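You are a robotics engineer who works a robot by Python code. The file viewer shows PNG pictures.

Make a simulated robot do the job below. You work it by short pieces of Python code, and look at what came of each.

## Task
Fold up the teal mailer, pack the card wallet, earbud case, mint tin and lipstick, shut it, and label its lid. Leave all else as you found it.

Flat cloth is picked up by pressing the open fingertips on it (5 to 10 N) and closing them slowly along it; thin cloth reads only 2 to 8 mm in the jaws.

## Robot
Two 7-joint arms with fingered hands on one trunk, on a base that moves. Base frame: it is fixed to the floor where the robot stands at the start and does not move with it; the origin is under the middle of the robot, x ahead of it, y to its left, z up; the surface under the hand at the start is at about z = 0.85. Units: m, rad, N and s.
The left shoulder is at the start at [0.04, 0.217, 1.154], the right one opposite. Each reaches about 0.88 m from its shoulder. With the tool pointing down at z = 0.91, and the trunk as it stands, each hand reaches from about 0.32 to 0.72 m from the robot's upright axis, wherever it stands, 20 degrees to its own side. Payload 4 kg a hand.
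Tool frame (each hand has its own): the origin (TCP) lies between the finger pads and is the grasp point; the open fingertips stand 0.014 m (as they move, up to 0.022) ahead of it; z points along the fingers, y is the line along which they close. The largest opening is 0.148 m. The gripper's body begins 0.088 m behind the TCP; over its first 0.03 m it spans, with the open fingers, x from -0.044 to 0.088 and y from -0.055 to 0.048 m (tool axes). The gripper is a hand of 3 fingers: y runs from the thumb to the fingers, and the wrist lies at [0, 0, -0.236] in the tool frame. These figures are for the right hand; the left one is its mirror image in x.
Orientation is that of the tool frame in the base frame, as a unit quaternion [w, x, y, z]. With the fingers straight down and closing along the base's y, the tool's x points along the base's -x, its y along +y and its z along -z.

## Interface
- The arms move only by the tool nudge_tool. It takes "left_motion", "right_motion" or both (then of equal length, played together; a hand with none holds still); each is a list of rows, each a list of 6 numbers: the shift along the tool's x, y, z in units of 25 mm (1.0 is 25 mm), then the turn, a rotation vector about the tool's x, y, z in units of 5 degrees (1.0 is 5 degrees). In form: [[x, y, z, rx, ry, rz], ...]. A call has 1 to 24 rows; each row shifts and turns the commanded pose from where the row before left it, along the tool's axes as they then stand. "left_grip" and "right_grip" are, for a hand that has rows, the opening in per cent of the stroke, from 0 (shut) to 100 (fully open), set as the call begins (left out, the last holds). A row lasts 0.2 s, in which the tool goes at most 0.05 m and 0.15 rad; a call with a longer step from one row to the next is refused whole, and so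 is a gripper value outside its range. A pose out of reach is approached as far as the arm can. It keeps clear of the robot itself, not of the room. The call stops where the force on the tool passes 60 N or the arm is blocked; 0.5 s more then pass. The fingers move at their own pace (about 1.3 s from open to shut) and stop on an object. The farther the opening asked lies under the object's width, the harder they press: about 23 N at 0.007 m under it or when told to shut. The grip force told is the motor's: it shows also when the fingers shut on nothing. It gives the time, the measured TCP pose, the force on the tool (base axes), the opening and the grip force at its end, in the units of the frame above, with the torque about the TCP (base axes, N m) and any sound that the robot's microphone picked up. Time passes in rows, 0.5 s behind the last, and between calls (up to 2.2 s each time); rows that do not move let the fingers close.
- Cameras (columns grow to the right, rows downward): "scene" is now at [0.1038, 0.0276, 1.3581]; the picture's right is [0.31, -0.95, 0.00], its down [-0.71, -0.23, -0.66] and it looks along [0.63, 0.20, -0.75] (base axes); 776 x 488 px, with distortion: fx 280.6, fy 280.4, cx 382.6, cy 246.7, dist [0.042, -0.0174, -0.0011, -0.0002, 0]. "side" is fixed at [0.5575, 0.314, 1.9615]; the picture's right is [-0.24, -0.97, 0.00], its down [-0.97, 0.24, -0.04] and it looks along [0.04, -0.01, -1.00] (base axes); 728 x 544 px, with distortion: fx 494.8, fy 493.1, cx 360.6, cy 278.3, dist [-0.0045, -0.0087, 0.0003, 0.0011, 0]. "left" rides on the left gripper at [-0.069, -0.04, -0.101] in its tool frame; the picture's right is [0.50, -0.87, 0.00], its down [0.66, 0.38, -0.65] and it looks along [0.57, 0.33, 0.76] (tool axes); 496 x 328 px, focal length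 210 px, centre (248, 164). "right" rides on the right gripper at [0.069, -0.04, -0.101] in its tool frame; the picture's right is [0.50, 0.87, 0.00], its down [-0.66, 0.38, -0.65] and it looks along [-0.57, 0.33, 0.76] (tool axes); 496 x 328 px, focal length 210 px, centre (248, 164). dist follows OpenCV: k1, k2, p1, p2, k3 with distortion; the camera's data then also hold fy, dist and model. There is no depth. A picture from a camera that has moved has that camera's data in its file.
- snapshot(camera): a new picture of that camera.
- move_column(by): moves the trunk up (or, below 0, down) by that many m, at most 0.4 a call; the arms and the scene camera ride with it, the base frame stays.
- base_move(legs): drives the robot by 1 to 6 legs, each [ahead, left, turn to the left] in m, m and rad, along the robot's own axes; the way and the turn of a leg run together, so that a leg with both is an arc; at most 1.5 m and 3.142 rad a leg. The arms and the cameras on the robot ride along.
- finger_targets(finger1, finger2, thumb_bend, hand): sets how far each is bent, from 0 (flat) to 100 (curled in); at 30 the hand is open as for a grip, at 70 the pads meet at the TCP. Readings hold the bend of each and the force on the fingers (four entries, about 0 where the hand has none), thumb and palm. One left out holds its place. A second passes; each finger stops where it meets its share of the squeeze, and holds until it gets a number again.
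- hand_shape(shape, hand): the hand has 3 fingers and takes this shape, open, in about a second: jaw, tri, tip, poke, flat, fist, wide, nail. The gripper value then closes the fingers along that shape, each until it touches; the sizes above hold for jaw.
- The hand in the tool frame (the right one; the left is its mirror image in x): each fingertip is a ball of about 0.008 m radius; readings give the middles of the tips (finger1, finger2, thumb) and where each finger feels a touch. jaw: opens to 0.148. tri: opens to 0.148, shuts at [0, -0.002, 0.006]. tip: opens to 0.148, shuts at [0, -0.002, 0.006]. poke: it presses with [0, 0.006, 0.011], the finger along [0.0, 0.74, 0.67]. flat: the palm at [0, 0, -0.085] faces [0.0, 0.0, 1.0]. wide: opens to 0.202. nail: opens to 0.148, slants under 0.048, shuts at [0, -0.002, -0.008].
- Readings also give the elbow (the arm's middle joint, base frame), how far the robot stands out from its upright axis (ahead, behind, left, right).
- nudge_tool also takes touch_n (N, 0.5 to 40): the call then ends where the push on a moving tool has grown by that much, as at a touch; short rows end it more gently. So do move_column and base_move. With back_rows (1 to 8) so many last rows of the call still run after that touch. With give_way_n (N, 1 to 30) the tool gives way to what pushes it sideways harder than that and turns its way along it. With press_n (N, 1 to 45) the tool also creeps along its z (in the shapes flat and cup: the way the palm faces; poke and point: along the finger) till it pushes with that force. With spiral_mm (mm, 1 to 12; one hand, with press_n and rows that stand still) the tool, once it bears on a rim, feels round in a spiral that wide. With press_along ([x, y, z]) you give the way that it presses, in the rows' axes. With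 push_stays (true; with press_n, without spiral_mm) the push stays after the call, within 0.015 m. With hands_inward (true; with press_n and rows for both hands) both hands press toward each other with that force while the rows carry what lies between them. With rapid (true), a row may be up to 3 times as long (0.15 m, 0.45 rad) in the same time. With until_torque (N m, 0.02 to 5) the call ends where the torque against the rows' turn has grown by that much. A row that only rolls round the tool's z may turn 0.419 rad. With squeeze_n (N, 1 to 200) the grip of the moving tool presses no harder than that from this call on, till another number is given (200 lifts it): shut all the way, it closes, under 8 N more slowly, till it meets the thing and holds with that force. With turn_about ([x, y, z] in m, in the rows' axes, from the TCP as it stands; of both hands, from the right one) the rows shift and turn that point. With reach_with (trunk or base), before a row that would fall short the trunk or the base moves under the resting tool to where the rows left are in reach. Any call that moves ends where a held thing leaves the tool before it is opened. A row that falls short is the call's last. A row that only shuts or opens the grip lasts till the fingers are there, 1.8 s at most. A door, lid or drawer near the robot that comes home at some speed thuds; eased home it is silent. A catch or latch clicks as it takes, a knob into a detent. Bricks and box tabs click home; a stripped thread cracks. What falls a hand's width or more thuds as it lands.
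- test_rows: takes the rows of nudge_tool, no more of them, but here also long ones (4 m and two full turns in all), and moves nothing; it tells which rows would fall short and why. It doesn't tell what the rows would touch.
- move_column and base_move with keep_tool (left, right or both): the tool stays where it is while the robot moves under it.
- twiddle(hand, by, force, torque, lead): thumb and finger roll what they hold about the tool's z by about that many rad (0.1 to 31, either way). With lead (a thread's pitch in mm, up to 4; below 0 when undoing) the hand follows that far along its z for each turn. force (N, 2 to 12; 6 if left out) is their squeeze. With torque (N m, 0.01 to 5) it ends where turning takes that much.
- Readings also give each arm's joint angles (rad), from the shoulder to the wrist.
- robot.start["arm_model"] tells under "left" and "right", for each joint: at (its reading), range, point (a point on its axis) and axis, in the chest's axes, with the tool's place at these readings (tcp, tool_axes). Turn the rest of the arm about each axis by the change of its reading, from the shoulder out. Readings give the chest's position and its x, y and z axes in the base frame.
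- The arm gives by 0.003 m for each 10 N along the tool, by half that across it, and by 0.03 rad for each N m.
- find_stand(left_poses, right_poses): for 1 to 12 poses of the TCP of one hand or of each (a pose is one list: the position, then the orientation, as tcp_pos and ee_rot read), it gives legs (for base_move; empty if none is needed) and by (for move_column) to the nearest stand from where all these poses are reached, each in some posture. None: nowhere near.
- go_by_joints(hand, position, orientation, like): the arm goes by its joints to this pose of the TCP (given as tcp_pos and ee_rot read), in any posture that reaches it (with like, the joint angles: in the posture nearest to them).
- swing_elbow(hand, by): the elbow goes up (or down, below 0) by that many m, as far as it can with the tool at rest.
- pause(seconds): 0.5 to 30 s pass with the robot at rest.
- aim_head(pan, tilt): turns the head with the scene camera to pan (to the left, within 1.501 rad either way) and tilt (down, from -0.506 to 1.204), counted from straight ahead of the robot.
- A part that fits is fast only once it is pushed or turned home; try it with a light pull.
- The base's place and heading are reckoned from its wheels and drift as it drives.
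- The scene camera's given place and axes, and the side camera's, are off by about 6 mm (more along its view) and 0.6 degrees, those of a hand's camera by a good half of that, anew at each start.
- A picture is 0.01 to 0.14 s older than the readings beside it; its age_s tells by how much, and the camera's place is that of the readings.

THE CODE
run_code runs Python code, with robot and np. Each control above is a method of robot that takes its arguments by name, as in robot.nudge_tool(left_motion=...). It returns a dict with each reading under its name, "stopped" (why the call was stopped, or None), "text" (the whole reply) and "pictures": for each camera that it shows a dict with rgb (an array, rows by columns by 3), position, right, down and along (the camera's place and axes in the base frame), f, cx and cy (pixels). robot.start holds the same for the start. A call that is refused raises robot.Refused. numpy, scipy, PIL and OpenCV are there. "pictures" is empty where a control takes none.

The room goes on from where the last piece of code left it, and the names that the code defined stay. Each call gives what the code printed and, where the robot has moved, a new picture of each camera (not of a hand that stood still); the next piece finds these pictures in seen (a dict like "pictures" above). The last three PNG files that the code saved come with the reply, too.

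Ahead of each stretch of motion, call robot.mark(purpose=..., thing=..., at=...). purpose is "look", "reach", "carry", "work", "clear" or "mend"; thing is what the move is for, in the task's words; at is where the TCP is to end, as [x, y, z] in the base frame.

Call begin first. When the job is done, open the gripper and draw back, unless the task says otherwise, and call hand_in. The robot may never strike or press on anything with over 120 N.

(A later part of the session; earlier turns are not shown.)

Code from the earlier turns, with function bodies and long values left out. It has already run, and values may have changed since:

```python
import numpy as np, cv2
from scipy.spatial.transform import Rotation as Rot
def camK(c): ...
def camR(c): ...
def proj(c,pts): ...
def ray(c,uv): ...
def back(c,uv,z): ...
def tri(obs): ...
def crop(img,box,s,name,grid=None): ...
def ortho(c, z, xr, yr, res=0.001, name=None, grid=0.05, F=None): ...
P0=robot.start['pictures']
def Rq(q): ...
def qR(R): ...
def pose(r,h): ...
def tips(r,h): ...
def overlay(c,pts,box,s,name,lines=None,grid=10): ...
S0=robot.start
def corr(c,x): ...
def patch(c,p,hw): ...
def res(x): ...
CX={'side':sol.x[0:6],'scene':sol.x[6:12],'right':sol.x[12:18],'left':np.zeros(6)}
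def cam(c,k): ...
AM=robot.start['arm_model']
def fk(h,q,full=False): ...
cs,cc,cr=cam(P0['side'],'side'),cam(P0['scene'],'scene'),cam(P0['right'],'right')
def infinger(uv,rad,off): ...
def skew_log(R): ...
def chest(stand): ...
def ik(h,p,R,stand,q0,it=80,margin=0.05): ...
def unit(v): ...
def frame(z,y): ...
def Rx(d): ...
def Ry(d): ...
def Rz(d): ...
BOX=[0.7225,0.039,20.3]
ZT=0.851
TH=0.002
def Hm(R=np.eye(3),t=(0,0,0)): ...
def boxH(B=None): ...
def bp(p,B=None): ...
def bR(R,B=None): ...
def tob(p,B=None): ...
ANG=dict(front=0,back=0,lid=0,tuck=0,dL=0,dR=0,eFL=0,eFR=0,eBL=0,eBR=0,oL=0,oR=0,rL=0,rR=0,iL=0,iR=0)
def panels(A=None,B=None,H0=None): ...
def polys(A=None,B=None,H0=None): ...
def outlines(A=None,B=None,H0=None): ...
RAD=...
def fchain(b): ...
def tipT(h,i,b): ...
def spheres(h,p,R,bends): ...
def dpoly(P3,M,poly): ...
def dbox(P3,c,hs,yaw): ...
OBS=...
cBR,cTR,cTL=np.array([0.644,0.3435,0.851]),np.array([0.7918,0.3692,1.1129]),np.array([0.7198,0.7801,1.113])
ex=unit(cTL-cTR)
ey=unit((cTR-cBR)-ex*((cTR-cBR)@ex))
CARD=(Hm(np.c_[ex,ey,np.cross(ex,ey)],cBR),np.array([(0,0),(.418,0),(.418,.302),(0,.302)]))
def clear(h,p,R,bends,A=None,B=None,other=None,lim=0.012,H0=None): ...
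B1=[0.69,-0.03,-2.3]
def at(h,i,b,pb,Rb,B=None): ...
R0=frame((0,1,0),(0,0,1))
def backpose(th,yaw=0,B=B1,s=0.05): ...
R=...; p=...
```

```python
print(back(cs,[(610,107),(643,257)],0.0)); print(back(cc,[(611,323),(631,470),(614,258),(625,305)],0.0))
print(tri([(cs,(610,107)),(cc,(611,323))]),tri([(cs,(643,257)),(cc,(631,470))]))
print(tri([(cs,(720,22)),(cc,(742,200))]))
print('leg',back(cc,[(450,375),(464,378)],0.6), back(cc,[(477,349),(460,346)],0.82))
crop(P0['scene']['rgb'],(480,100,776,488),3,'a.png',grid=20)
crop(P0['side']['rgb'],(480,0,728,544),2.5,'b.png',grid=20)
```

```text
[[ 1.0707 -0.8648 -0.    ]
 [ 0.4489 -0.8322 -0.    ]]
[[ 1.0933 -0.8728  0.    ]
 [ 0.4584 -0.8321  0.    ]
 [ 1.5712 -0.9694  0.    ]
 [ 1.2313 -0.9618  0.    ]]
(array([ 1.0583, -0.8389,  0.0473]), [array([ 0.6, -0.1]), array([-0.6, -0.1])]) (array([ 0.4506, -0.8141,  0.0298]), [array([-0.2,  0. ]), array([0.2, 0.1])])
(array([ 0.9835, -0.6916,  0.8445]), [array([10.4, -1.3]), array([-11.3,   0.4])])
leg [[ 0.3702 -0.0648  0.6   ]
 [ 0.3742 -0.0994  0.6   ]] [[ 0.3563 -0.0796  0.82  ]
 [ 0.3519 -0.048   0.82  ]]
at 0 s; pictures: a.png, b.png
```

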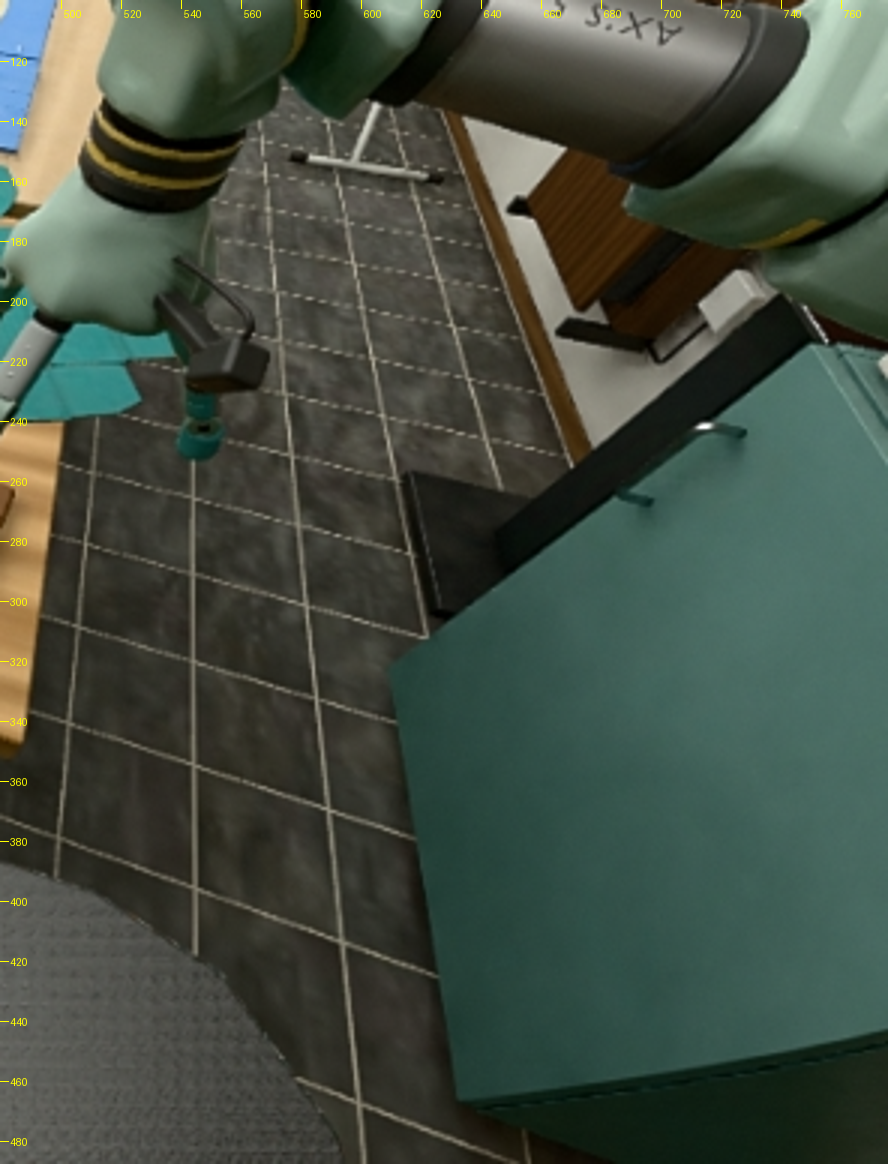

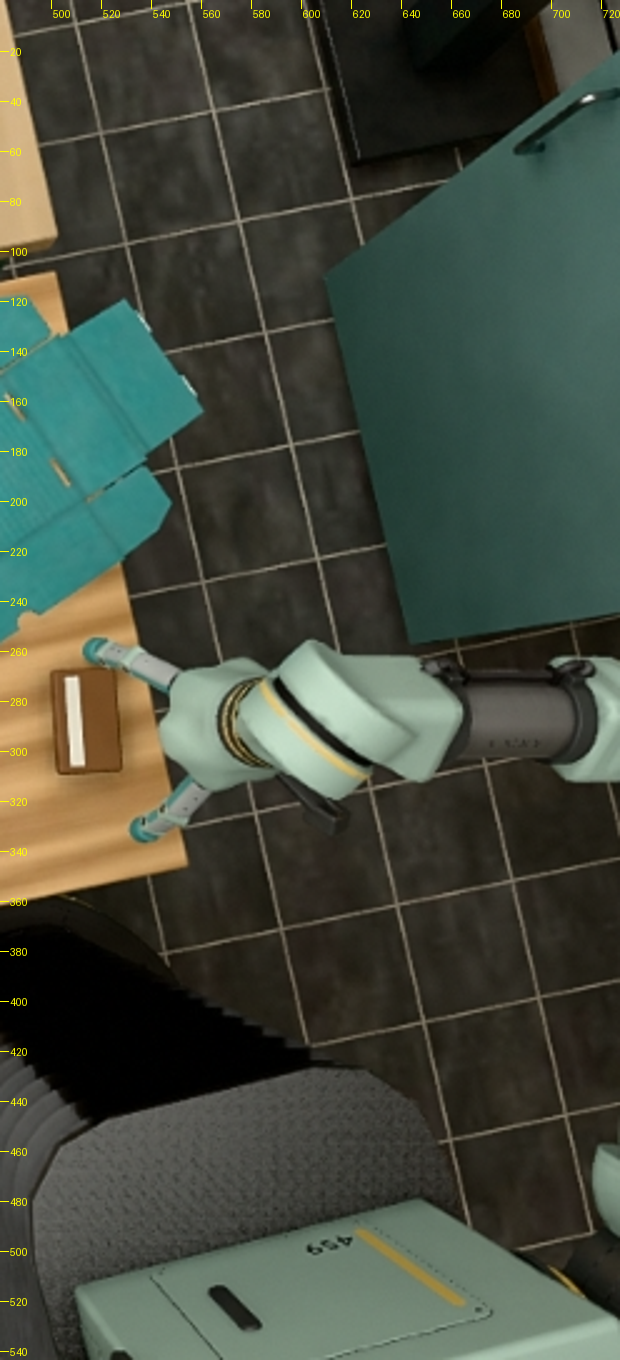

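```python
from scipy.spatial.transform import Slerp, RotationSpline
from scipy.interpolate import PchipInterpolator, CubicSpline
LAST=dict(S0); LOG=[]
def upd(r,show=True,hands=('left','right')):
    global LAST
    LAST={**LAST,**{k:v for k,v in r.items() if k!='pictures'}}; LOG.append(r)
    if show:
        print('t',r.get('t'),'stopped:',r.get('stopped'))
        known=('t:','left_','right_','trunk','robot x','stands','chest','head')
        for l in r['text'].split('\n'):
            if l and not l.startswith(known): print('  >>',l)
        for h in hands:
            if h+'_tcp_pos' in r:
                print(' ',h,'p',r[h+'_tcp_pos'],'F',r[h+'_contact_force'],'T',r[h+'_wrist_torque'],'gap',r[h+'_finger_gap'],'bend',r[h+'_bend'],'ff',r[h+'_finger forces'],'q',np.round(r[h+'_joint angles'],2))
    return r
def cur(h): return pose(LAST,h)
def stand_now():
    x,y,a=LAST['robot x, y, heading']; return (x,y,a,LAST['chest position'][2]-1.1531)
def path(start,wps,step=0.035,rstep=0.12,n=None,ease=True):
    W=[start]+list(wps); Ps=np.array([w[0] for w in W]); Rs=Rot.from_matrix(np.array([w[1] for w in W]))
    d=np.maximum(np.linalg.norm(np.diff(Ps,axis=0),axis=1)/step,(Rs[:-1].inv()*Rs[1:]).magnitude()/rstep)+1e-6
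    s=np.r_[0,np.cumsum(d)]
    if n is None: n=max(1,int(np.ceil(s[-1]*(1.18 if ease else 1))))
    u=np.arange(1,n+1)/n
    if ease and n>3:
        v=np.ones(n); v[0]=v[-1]=0.45
        if n>7: v[1]=v[-2]=0.8
        u=np.cumsum(v)/v.sum()
    t=np.clip(u*s[-1],0,s[-1])
    pp=PchipInterpolator(s,Ps)(t) if len(W)>2 else Ps[0]+np.outer(u,Ps[1]-Ps[0])
    return list(zip(pp,Slerp(s,Rs)(t).as_matrix()))
def rows(start,poses):
    out=[]; p,R=start
    for p2,R2 in poses:
        out.append([float(x) for x in np.r_[R.T@(p2-p)/0.025,np.degrees(skew_log(R.T@R2))/5]]); p,R=p2,R2
    return out
def test(left=None,right=None,sl=None,sr=None):
    kw={}
    if left: kw['left_motion']=rows(sl or cur('left'),left)
    if right: kw['right_motion']=rows(sr or cur('right'),right)
    r=robot.test_rows(**kw); print(r['text'][:1500]); return r
def go(left=None,right=None,sl=None,sr=None,show=True,**kw):
    if left: kw['left_motion']=rows(sl or cur('left'),left)
    if right: kw['right_motion']=rows(sr or cur('right'),right)
    if left and right:
        n=max(len(left),len(right))
        for k in ('left_motion','right_motion'): kw[k]+=[[0.]*6]*(n-len(kw[k]))
    r=upd(robot.nudge_tool(**kw),show,[h for h,m in(('left',left),('right',right)) if m])
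    if show:
        for h,m in(('left',left),('right',right)):
            if m:
                p,R=cur(h); print('  ',h,'miss mm',np.round(1000*(p-m[-1][0]),1),'deg',np.round(np.degrees(skew_log(R@m[-1][1].T)),1))
    return r
def check(h,poses,bends,A=None,B=None,other=None,lim=0.008,q=None,stand=None,every=1):
    q=np.array(LAST[h+'_joint angles']) if q is None else q
    for i,(p,R) in enumerate(poses):
        q,e=ik(h,p,R,stand or stand_now(),q)
        c=clear(h,p,R,bends,A(i) if callable(A) else A,B,other(i) if callable(other) else other,lim)
        if c or e>0.001 or i==len(poses)-1: print(i,np.round(p,3),'ik %.3f'%e,np.round(q,2) if (e>0.001 or i==len(poses)-1) else '',c)
    return q
def mark(purpose,thing,at): robot.mark(purpose=purpose,thing=thing,at=[float(x) for x in at])
# the leg is an arc: chord = Rz(turn/2) * way * sinc
a=0.35; tgt=np.array([0.105,-0.255])-np.array([0.0007,0.0028])
way=Rz(-np.degrees(a/2))[:2,:2]@tgt/np.sinc(a/2/np.pi)
print(way)
for u in np.linspace(0,1,6):
    c=Rz(np.degrees(a*u/2))[:2,:2]@way*u*np.sinc(a*u/2/np.pi); print(np.round(c,3),'corner',np.round(np.linalg.norm(c-[0.352,-0.09]),3))
mark('reach','teal mailer',[0.58,-0.14,1.0])
r=upd(robot.base_move(legs=[[float(way[0]),float(way[1]),a]]))
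print(r['robot x, y, heading'],r['stands out'],r['chest position'])
```

```text
[ 0.0581 -0.2734]
[ 0. -0.] corner 0.363
[ 0.014 -0.054] corner 0.34
[ 0.031 -0.107] corner 0.322
[ 0.052 -0.159] corner 0.308
[ 0.076 -0.209] corner 0.3
[ 0.104 -0.258] corner 0.299
t 2.4 stopped: None
  left p [0.2835, 0.231, 0.9902] F [0.0, 0.0, 0.2] T [0.01, 0.0, 0.02] gap 0.148 bend [30.0, 30.0, 30.0] ff [0.0, 0.0, 0.0, 0.0, 0.0, 0.0] q [ 1.29  1.39 -0.98  2.21 -2.3   2.35 -1.62]
  right p [0.579, -0.1397, 1.0011] F [-0.2, 0.5, -0.2] T [-0.01, -0.02, -0.01] gap 0.148 bend [30.0, 30.0, 30.0] ff [0.0, 0.1, 0.0, 0.0, 0.0, 0.1] q [ 1.72  0.36 -1.52  1.68 -2.1   2.04  2.22]
[0.104, -0.2558, 0.351] [0.57, 0.276, 0.644, 0.376] [0.1067, -0.2551, 1.1532]
at 2 s; pictures: scene, right, left, side
```

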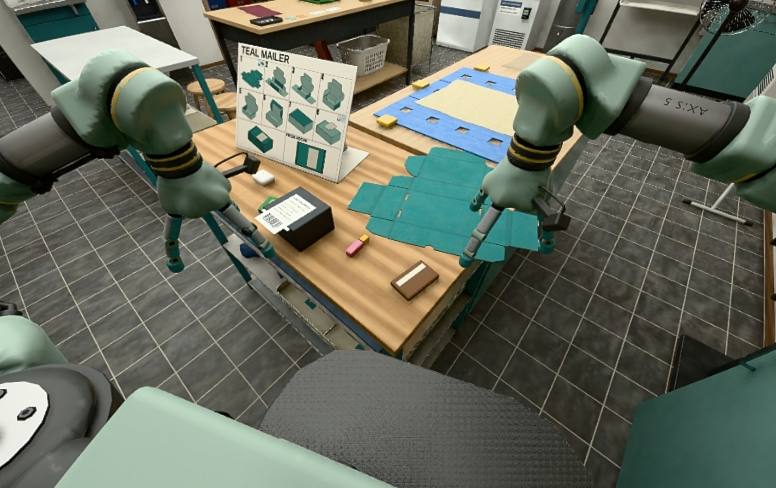

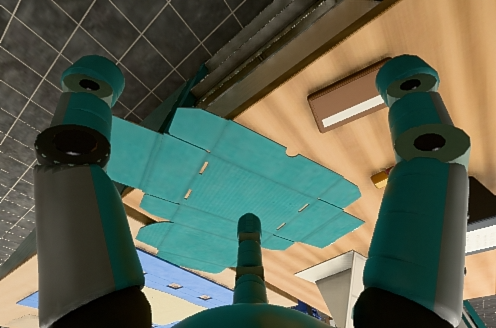

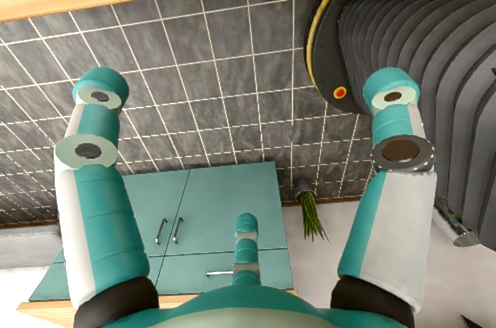

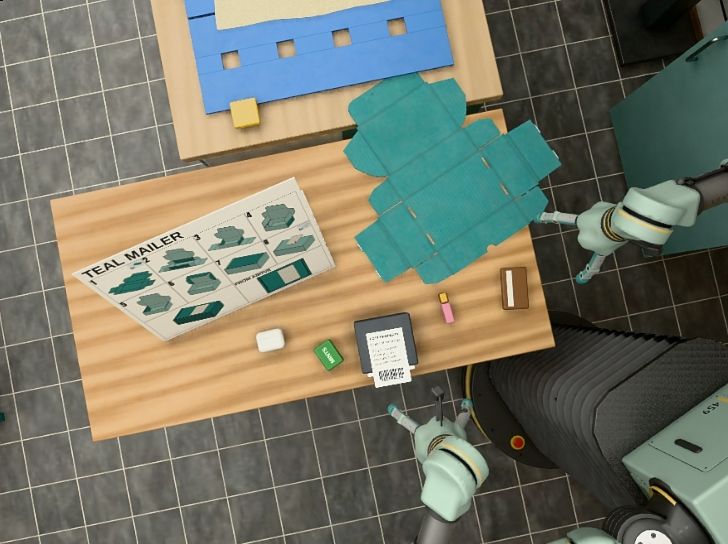

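```python
def C(k): return cam(seen[k],k)
print(seen['side']['position'],seen['side']['right'])
T=np.r_[tips(LAST,'left'),tips(LAST,'right')]
overlay(C('right'),None,(80,70,420,290),4,'a.png',outlines(),grid=20)
overlay(C('side'),T,(330,60,640,450),3.2,'b.png',outlines(),grid=20)
overlay(C('scene'),T,(330,130,580,300),5,'c.png',outlines(),grid=20)
RP=Rz(-10)@R0
pin=np.array([-0.108,-0.142,0.001])
def pinchpose(B,back_=0,dz=0):
    R=bR(RP,B); return bp(pin,B)-R@np.array([0,-0.002,0.006+back_])+[0,0,dz],R
p0,Rr=cur('right')
pa,Ra=pinchpose(BOX,0.06); pb_,_=pinchpose(BOX)
Rm=Slerp([0,1],Rot.from_matrix([Rr,Ra]))(0.55).as_matrix()
pr=path(cur('right'),[(pa+[-0.01,-0.012,0.075],Rm),(pa+[0,0,0.008],Ra),(pb_,Ra)])
print(len(pr))
for dz in (0,-0.1):
    st=list(stand_now()); st[3]+=dz
    check('right',pr,[38,38,38],stand=st)
_=test(right=pr)
```

```text
[0.5575 0.314  1.9615] [-0.2439 -0.9698  0.    ]
18
17 [ 0.672 -0.138  0.854] ik 0.000 [ 0.67  0.49 -0.7   1.07 -1.13  1.32  1.07] {}
17 [ 0.672 -0.138  0.854] ik 0.000 [ 0.72  0.58 -0.64  1.36 -1.17  1.19  1.42] {}
every row is in reach
right fingertips at the last pose, as now bent (base frame): [[0.599, -0.145, 0.896], [0.739, -0.12, 0.896], [0.669, -0.132, 0.773]]
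at 2 s; pictures: scene, side, a.png, b.png, c.png
```

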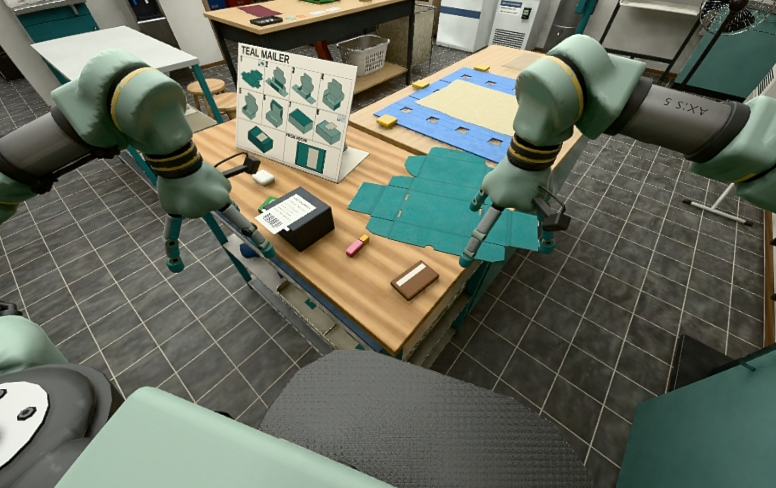

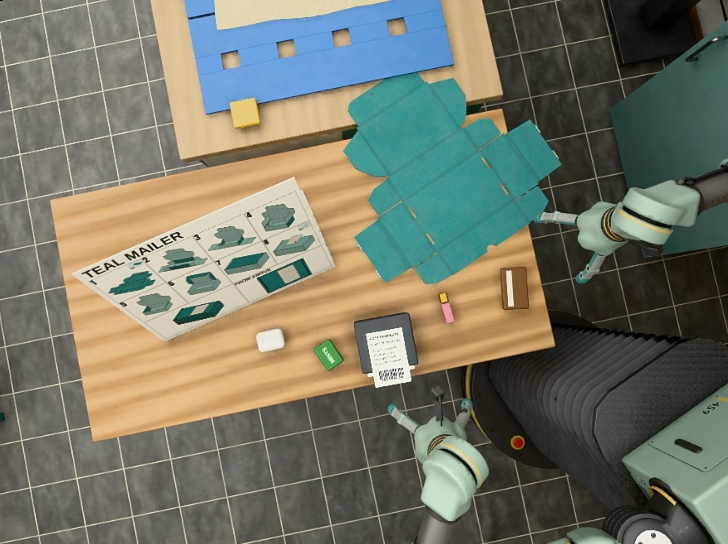

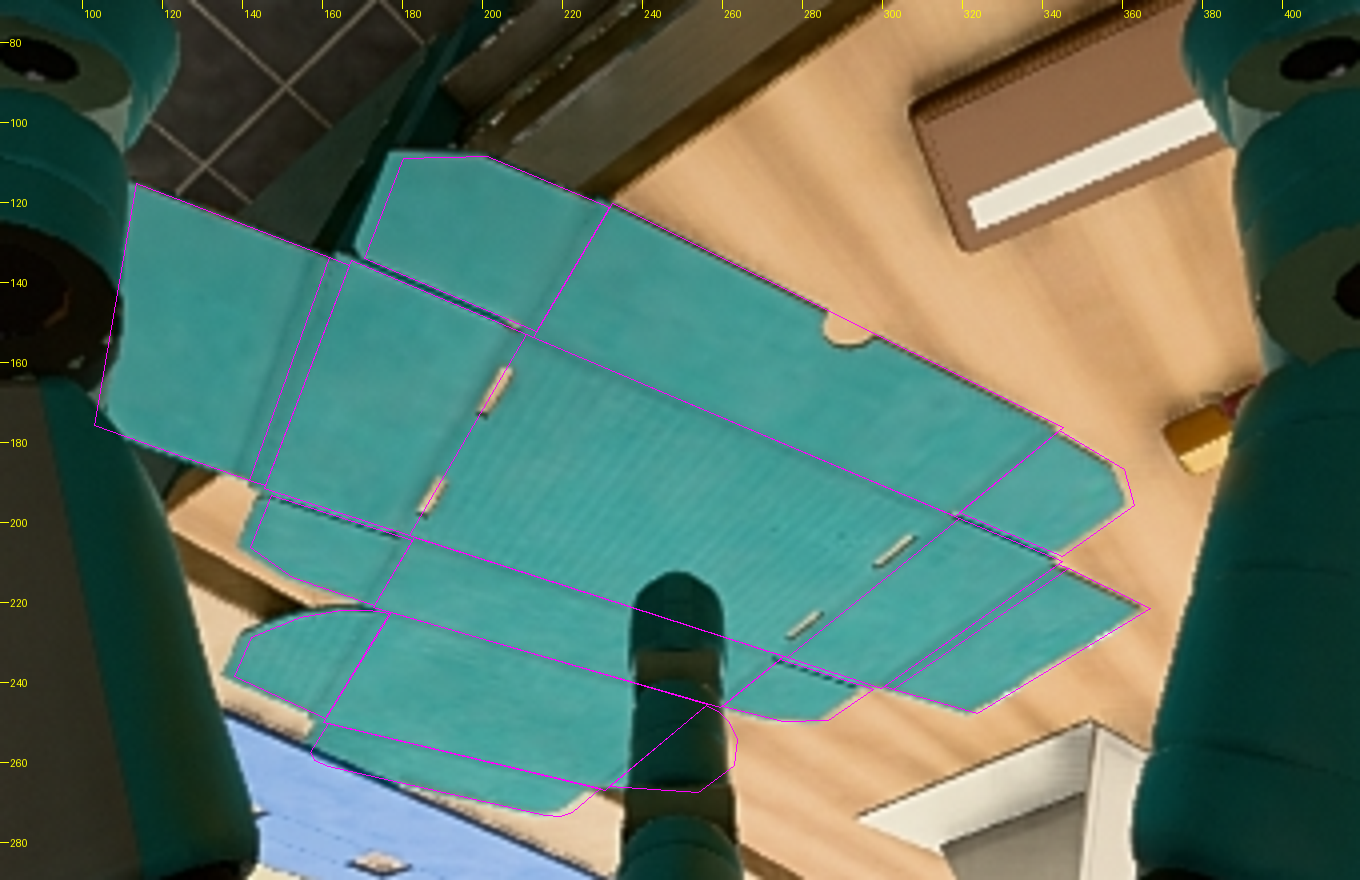

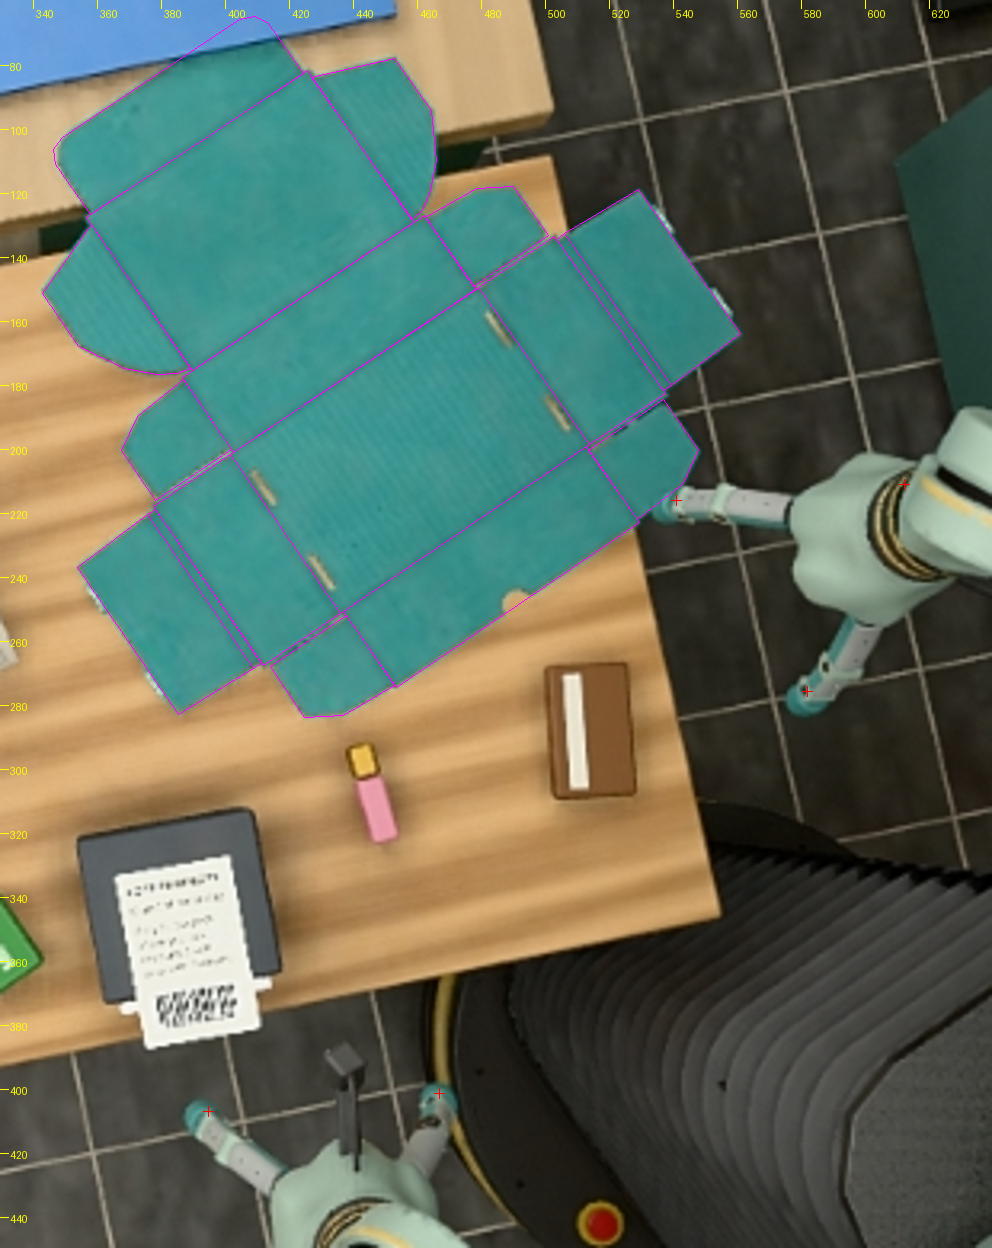

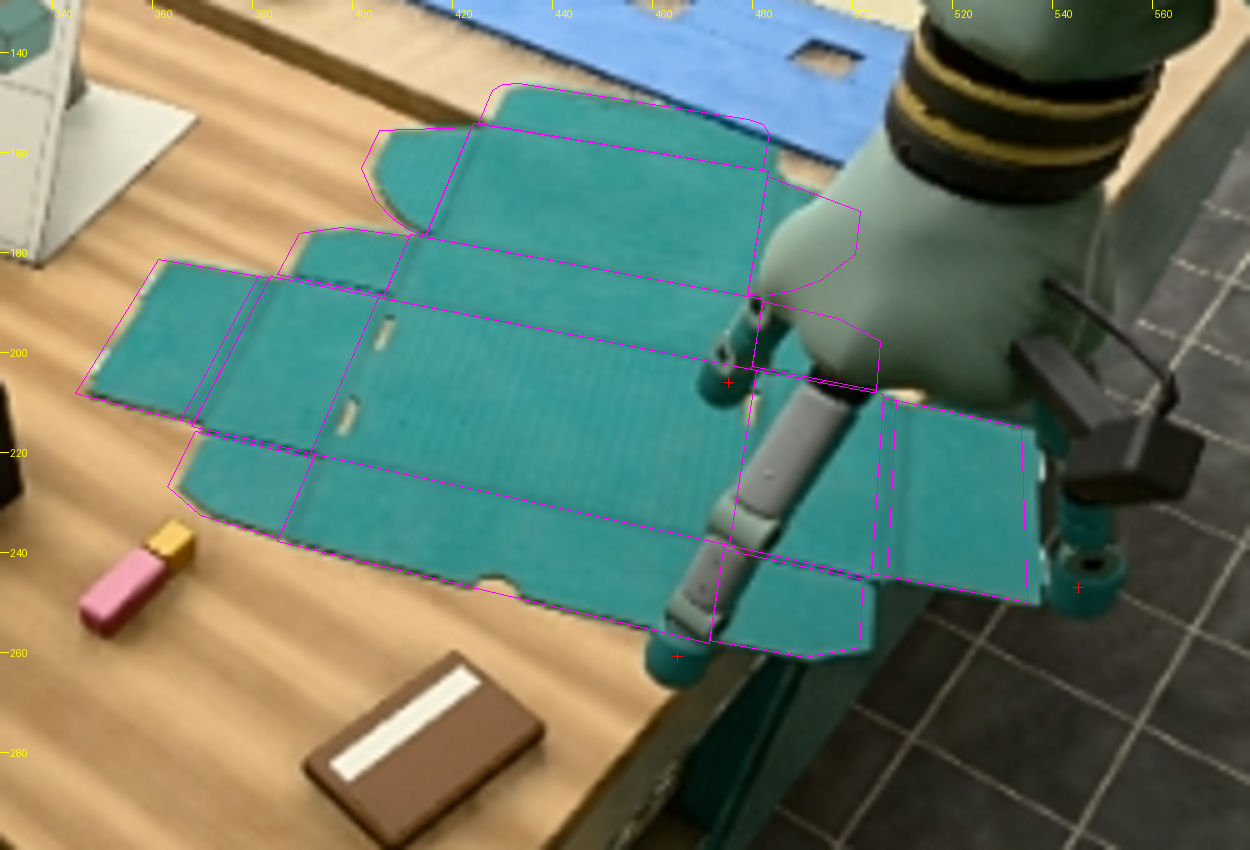

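```python
DRIFT=np.array([0.002,-0.005,0.0])   # dx,dy,deg about (0.7,0): room (start frame) -> reckoned frame
OBS0=dict(OBS); CARD0=CARD
def DH():
    return Hm(t=(0.7+DRIFT[0],DRIFT[1],0))@Hm(Rz(DRIFT[2]))@Hm(t=(-0.7,0,0))
def setdrift(d):
    global DRIFT,OBS,CARD
    DRIFT=np.array(d,float); H=DH()
    OBS={k:((H@np.r_[c,1])[:3],hs,a+DRIFT[2]) for k,(c,hs,a) in OBS0.items()}; CARD=(H@CARD0[0],CARD0[1])
def cam(c,k):
    c=corr(c,CX[k])
    if k=='side':
        H=DH(); c['position']=(H@np.r_[c['position'],1])[:3]
        for a in('right','down','along'): c[a]=H[:3,:3]@c[a]
    return c
setdrift(DRIFT)
BOX=[0.7245,0.034,20.3]
pa,Ra=pinchpose(BOX,0.055); pb_,_=pinchpose(BOX)
mark('reach','teal mailer',pb_)
r=upd(robot.move_column(by=-0.07,keep_tool='left'))
p0,Rr=cur('right')
Rm=Slerp([0,1],Rot.from_matrix([Rr,Ra]))(0.6).as_matrix()
pr=path(cur('right'),[(pa+[-0.025,-0.012,0.045],Rm),(pa+[0,0,0.004],Ra),(pb_,Ra)])
print(len(pr)); check('right',pr,[42,42,42])
```

```text
t 4.2 stopped: None
  left p [0.2822, 0.2327, 0.9891] F [0.3, -0.1, 0.6] T [0.0, 0.01, -0.02] gap 0.148 bend [30.0, 30.0, 30.0] ff [0.0, 0.0, 0.0, 0.0, 0.1, 0.1] q [ 1.6   1.33 -1.07  2.13 -2.4   2.69 -1.84]
  right p [0.5771, -0.1398, 0.9316] F [-1.2, -0.4, -0.5] T [-0.01, 0.0, 0.0] gap 0.148 bend [30.0, 30.0, 30.0] ff [0.1, 0.1, 0.1, 0.1, 0.0, 0.1] q [ 1.73  0.36 -1.52  1.68 -2.1   2.05  2.21]
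18
17 [ 0.674 -0.143  0.854] ik 0.000 [ 0.7   0.56 -0.65  1.29 -1.15  1.23  1.31] {}
at 4 s; pictures: scene, right, side
```

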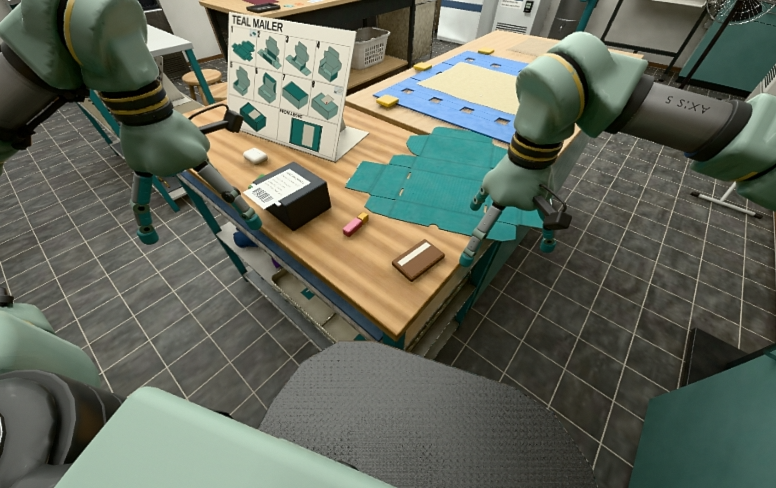

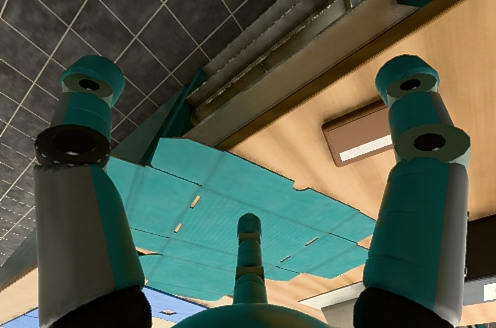

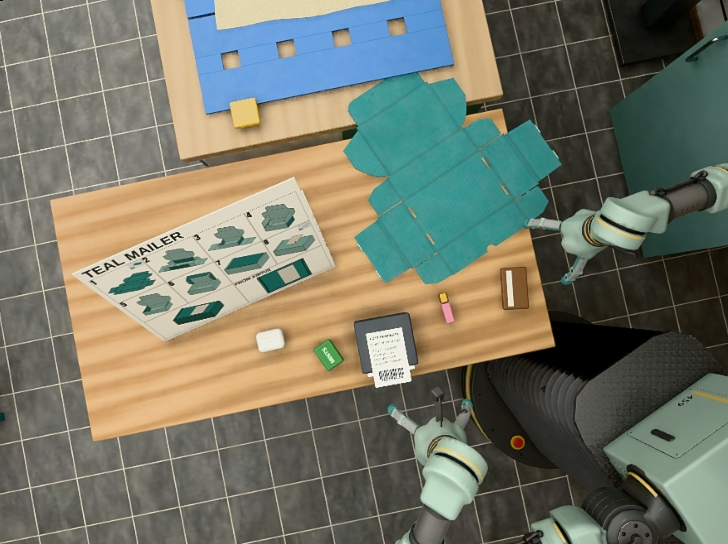

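```python
r=go(right=pr,right_grip=50)
print(r['right_fingertips'],r['right_elbow'],r['chest position'])
c=cam(r['pictures']['right'],'right')
overlay(c,None,(0,0,496,328),2.8,'a.png',outlines(),grid=20)
```

```text
t 8.9 stopped: None
  >> right joints allow a turn about the tool's z of: [2.793, -4.363]
  right p [0.6759, -0.1448, 0.8553] F [1.0, -0.4, -0.7] T [0.03, -0.01, -0.03] gap 0.0742 bend [50.0, 50.0, 50.0] ff [0.0, 0.0, 0.1, 0.1, 0.1, 0.1] q [ 0.71  0.57 -0.66  1.29 -1.14  1.23  1.31]
   right miss mm [ 2.4 -2.2  1.3] deg [-0.2 -0.  -0.1]
[[0.0395, 0.0218, 0.0054], [-0.0383, 0.0224, 0.0059], [0.0004, -0.0444, 0.006]] [0.4887, -0.5419, 0.8573] [0.1047, -0.2548, 1.0836]
Traceback (most recent call last):
  File "code14", line 4, in <module>
    c=cam(r['pictures']['right'],'right')
          ~~~~~~~~~~~~~^^^^^^^^^
KeyError: 'right'
at 9 s; pictures: scene, right, side
```

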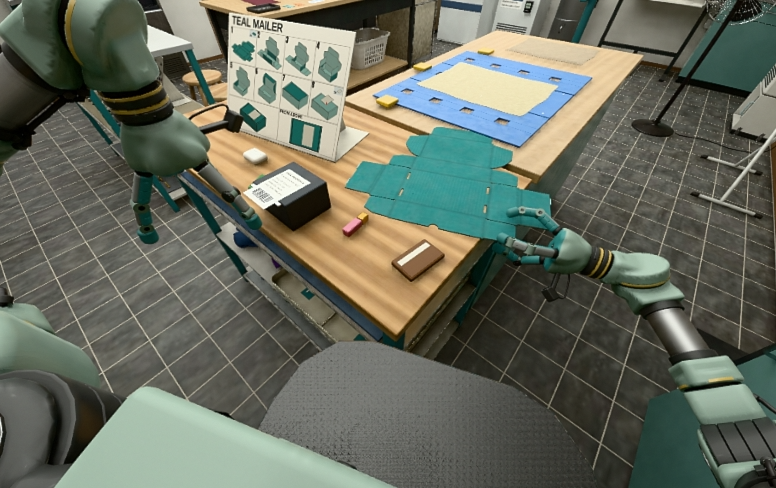

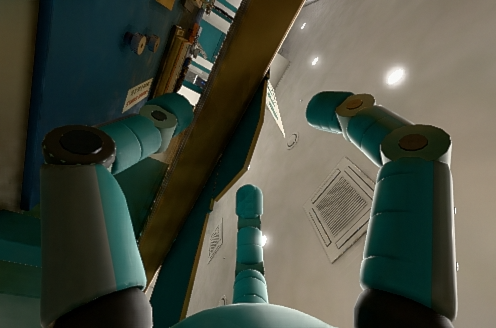

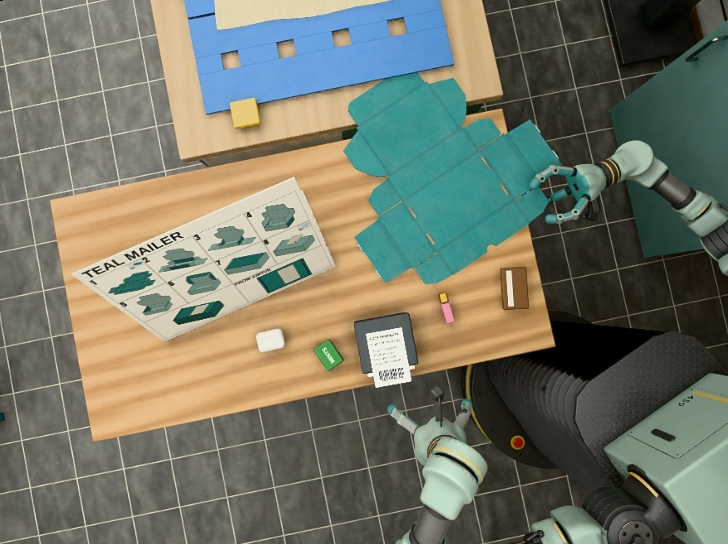

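```python
c=C('right'); p,R=cur('right'); cr=c
for uv in [(418,142),(356,101)]: print(infinger(uv,(0.866,0.5,0),0.0095))
for uv in [(78,143),(157,115)]: print(infinger(uv,(0,-1,0),0.0095))
def bright(c,g=0.6):
    c=dict(c); c['rgb']=(255*(c['rgb']/255.)**g).astype(np.uint8); return c
overlay(bright(c),tips(LAST,'right'),(120,0,400,328),4,'a.png',outlines(),grid=20)
crop(bright(c)['rgb'],(170,50,330,328),4.5,'b.png',grid=20)
crop(seen['side']['rgb'],(490,110,660,250),7,'c.png',grid=20)
```

```text
[ 0.0641 -0.0477]
[ 0.0591 -0.0139]
[ 0.0634 -0.0475]
[ 0.0498 -0.0174]
at 9 s; pictures: a.png, b.png, c.png
```

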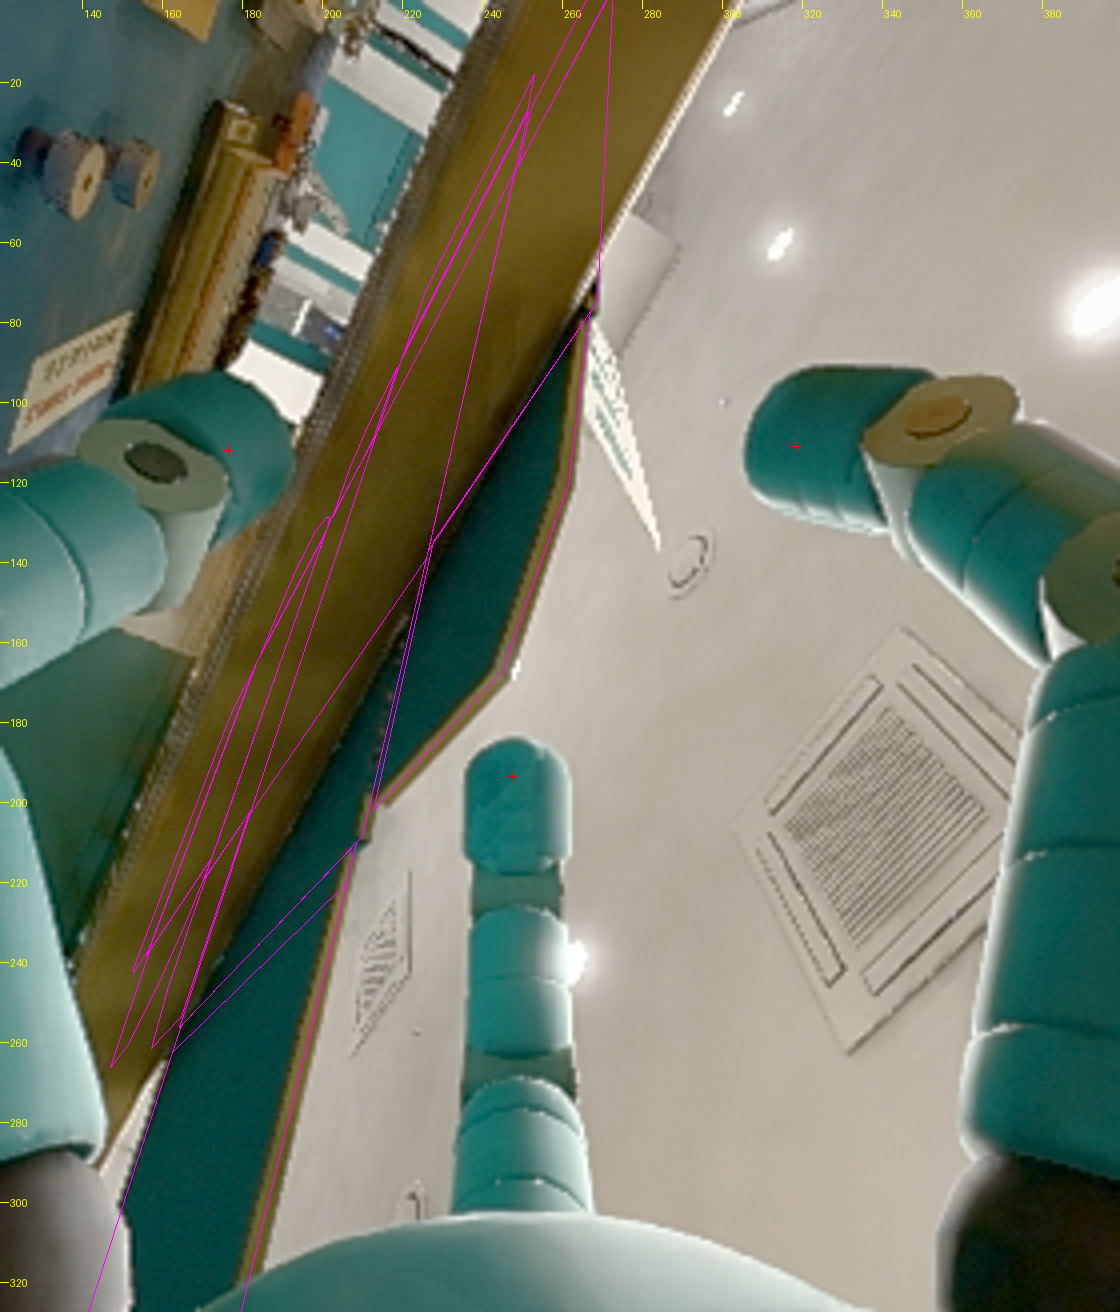

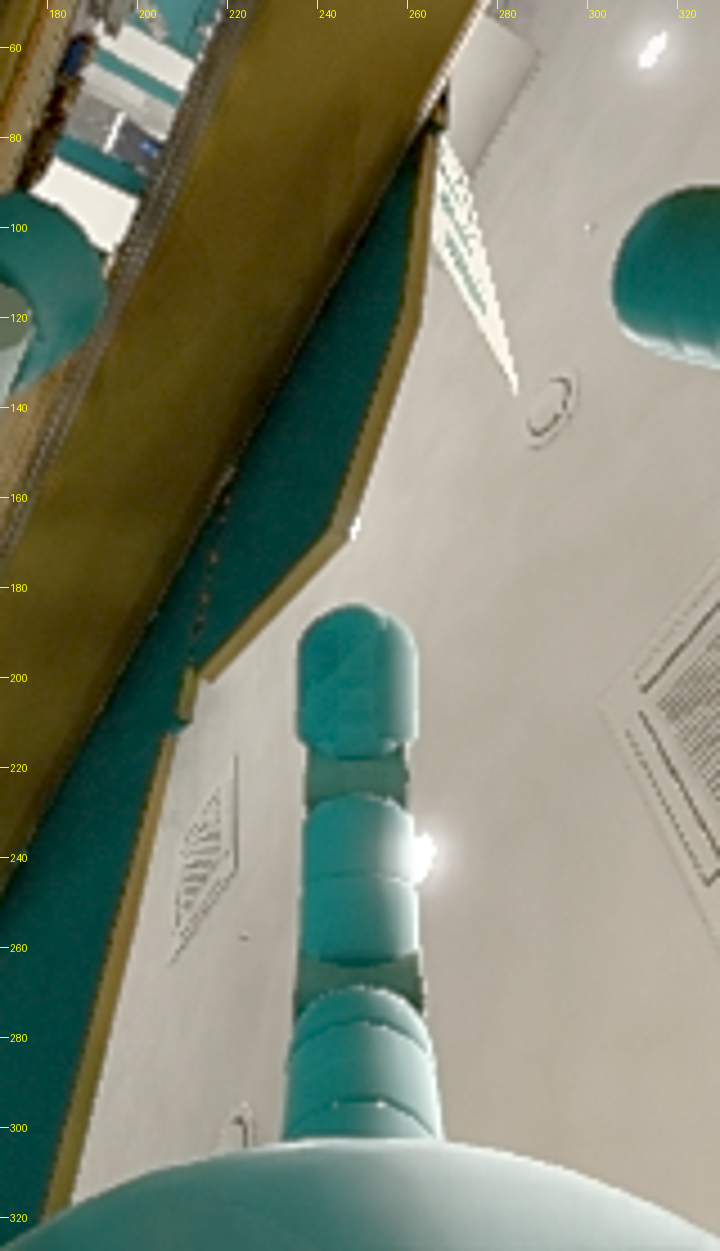

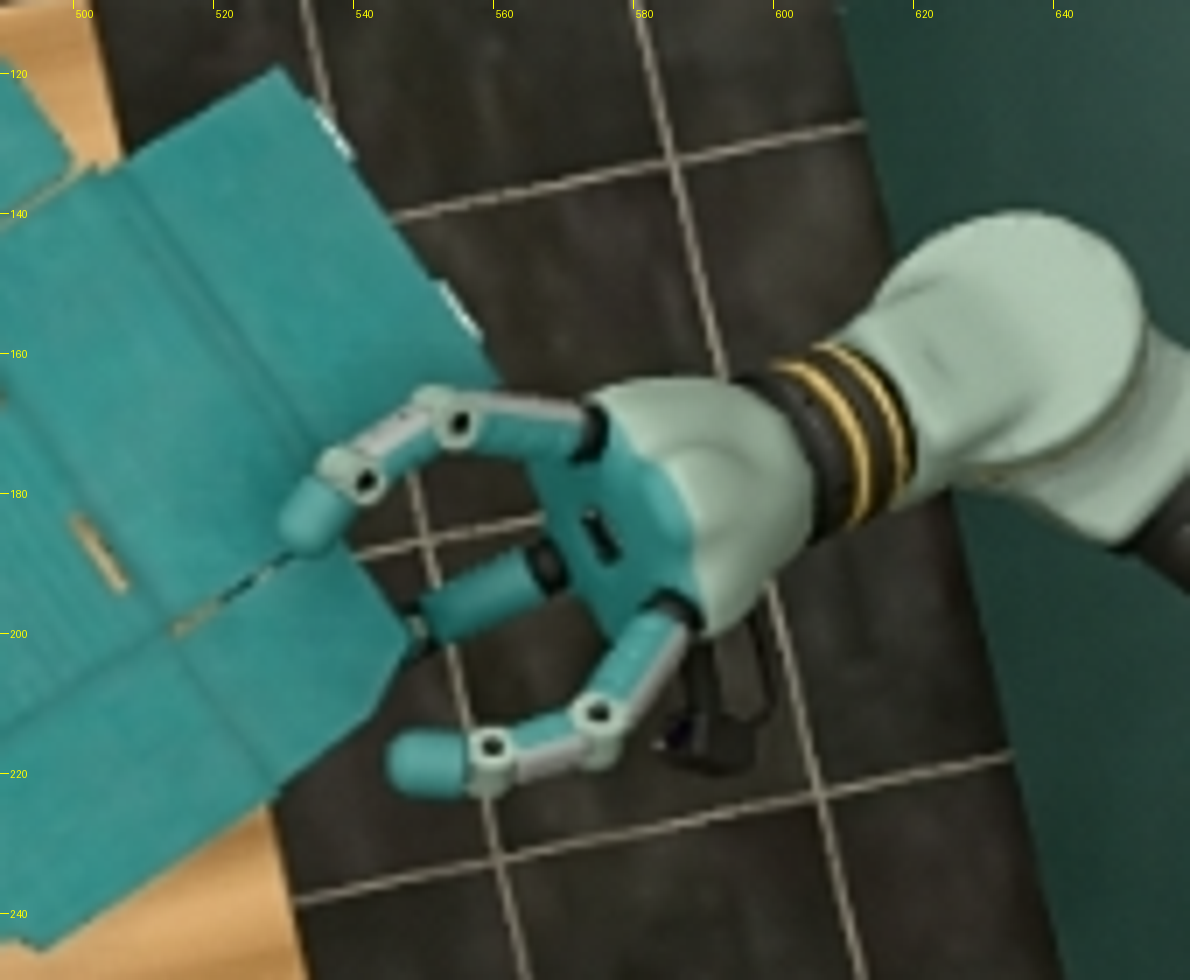

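```python
ZT=0.8505
p,R=cur('right')
r=go(right=[(p+[-0.001,0.001,-0.0008],R),(p+[-0.002,0.002,-0.0016],R)]+[(p+[-0.002,0.002,-0.0016],R)]*2,right_grip=0)
print(r['right_fingertips'],r['right_finger_force'],tips(r,'right'))
```

```text
t 10.3 stopped: None
  >> right joints allow a turn about the tool's z of: [2.793, -4.363]
  right p [0.6732, -0.14, 0.8537] F [0.5, -0.1, 0.2] T [-0.04, 0.02, -0.03] gap 0.0417 bend [58.0, 58.0, 59.0] ff [0.1, 0.0, 0.0, 0.0, 0.0, 0.1] q [ 0.7   0.57 -0.66  1.29 -1.14  1.23  1.31]
   right miss mm [-0.7  2.8  0. ] deg [0. 0. 0.]
[[0.0251, 0.0147, 0.0057], [-0.0251, 0.0143, 0.0063], [0.0003, -0.0272, 0.0055]] 0.0 [[ 0.6475 -0.1388  0.8684]
 [ 0.6968 -0.1293  0.868 ]
 [ 0.6719 -0.1348  0.8265]]
at 10 s; pictures: scene, right, side
```

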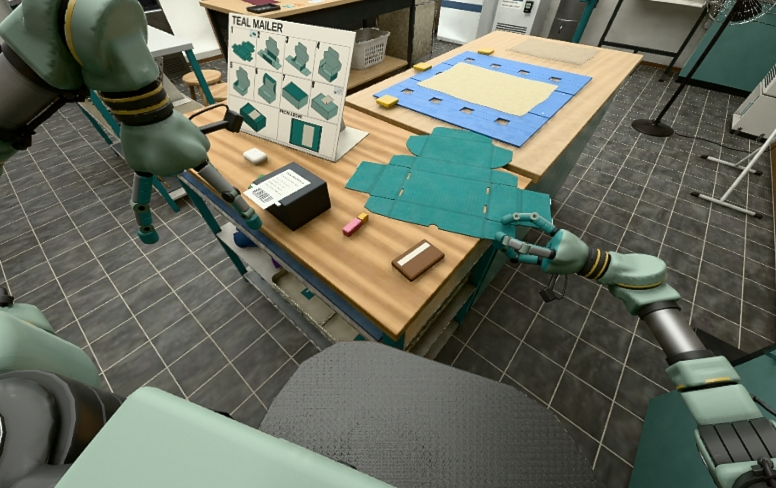

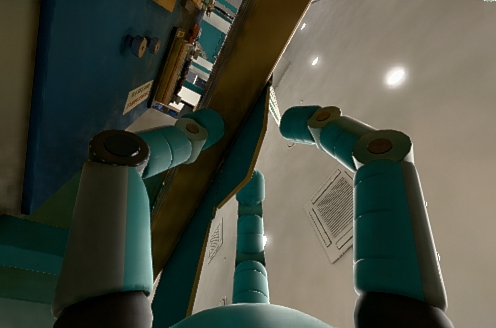

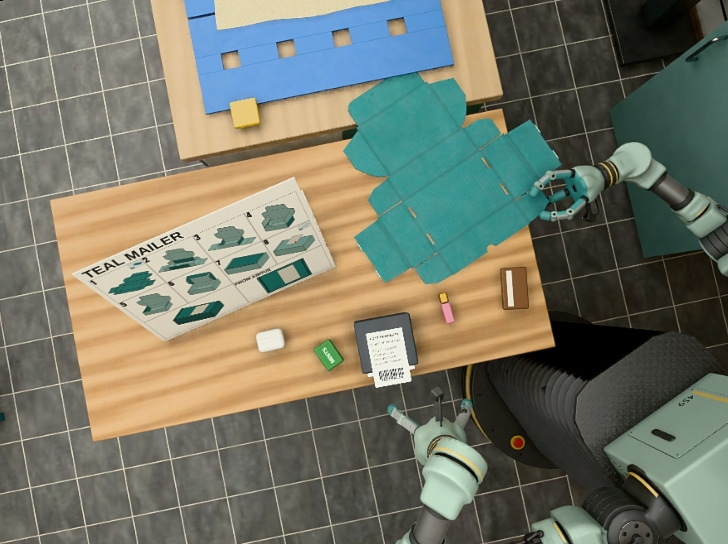

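```python
def grip(h,g,**kw):
    r=upd(robot.nudge_tool(**{h+'_motion':[[0.]*6],h+'_grip':g},**kw),hands=[h]); print(r[h+'_fingertips'],r[h+'_finger_force']); return r
r=grip('right',0); print(tips(r,'right'))
```

```text
t 12.5 stopped: None
  >> right joints allow a turn about the tool's z of: [2.793, -4.363]
  right p [0.6732, -0.1398, 0.8535] F [-0.2, 0.3, -0.4] T [-0.01, -0.02, 0.0] gap 0.0029 bend [71.0, 71.0, 69.0] ff [21.4, 21.9, 0.0, 0.0, 22.8, 0.0] q [ 0.7   0.57 -0.66  1.29 -1.14  1.23  1.31]
[[0.0045, 0.005, 0.0044], [-0.0053, 0.0054, 0.006], [0.0, -0.008, 0.0049]] 22.6
[[ 0.668  -0.1362  0.8585]
 [ 0.6773 -0.1329  0.8589]
 [ 0.6723 -0.135   0.8455]]
at 12 s; pictures: scene, right, side
```

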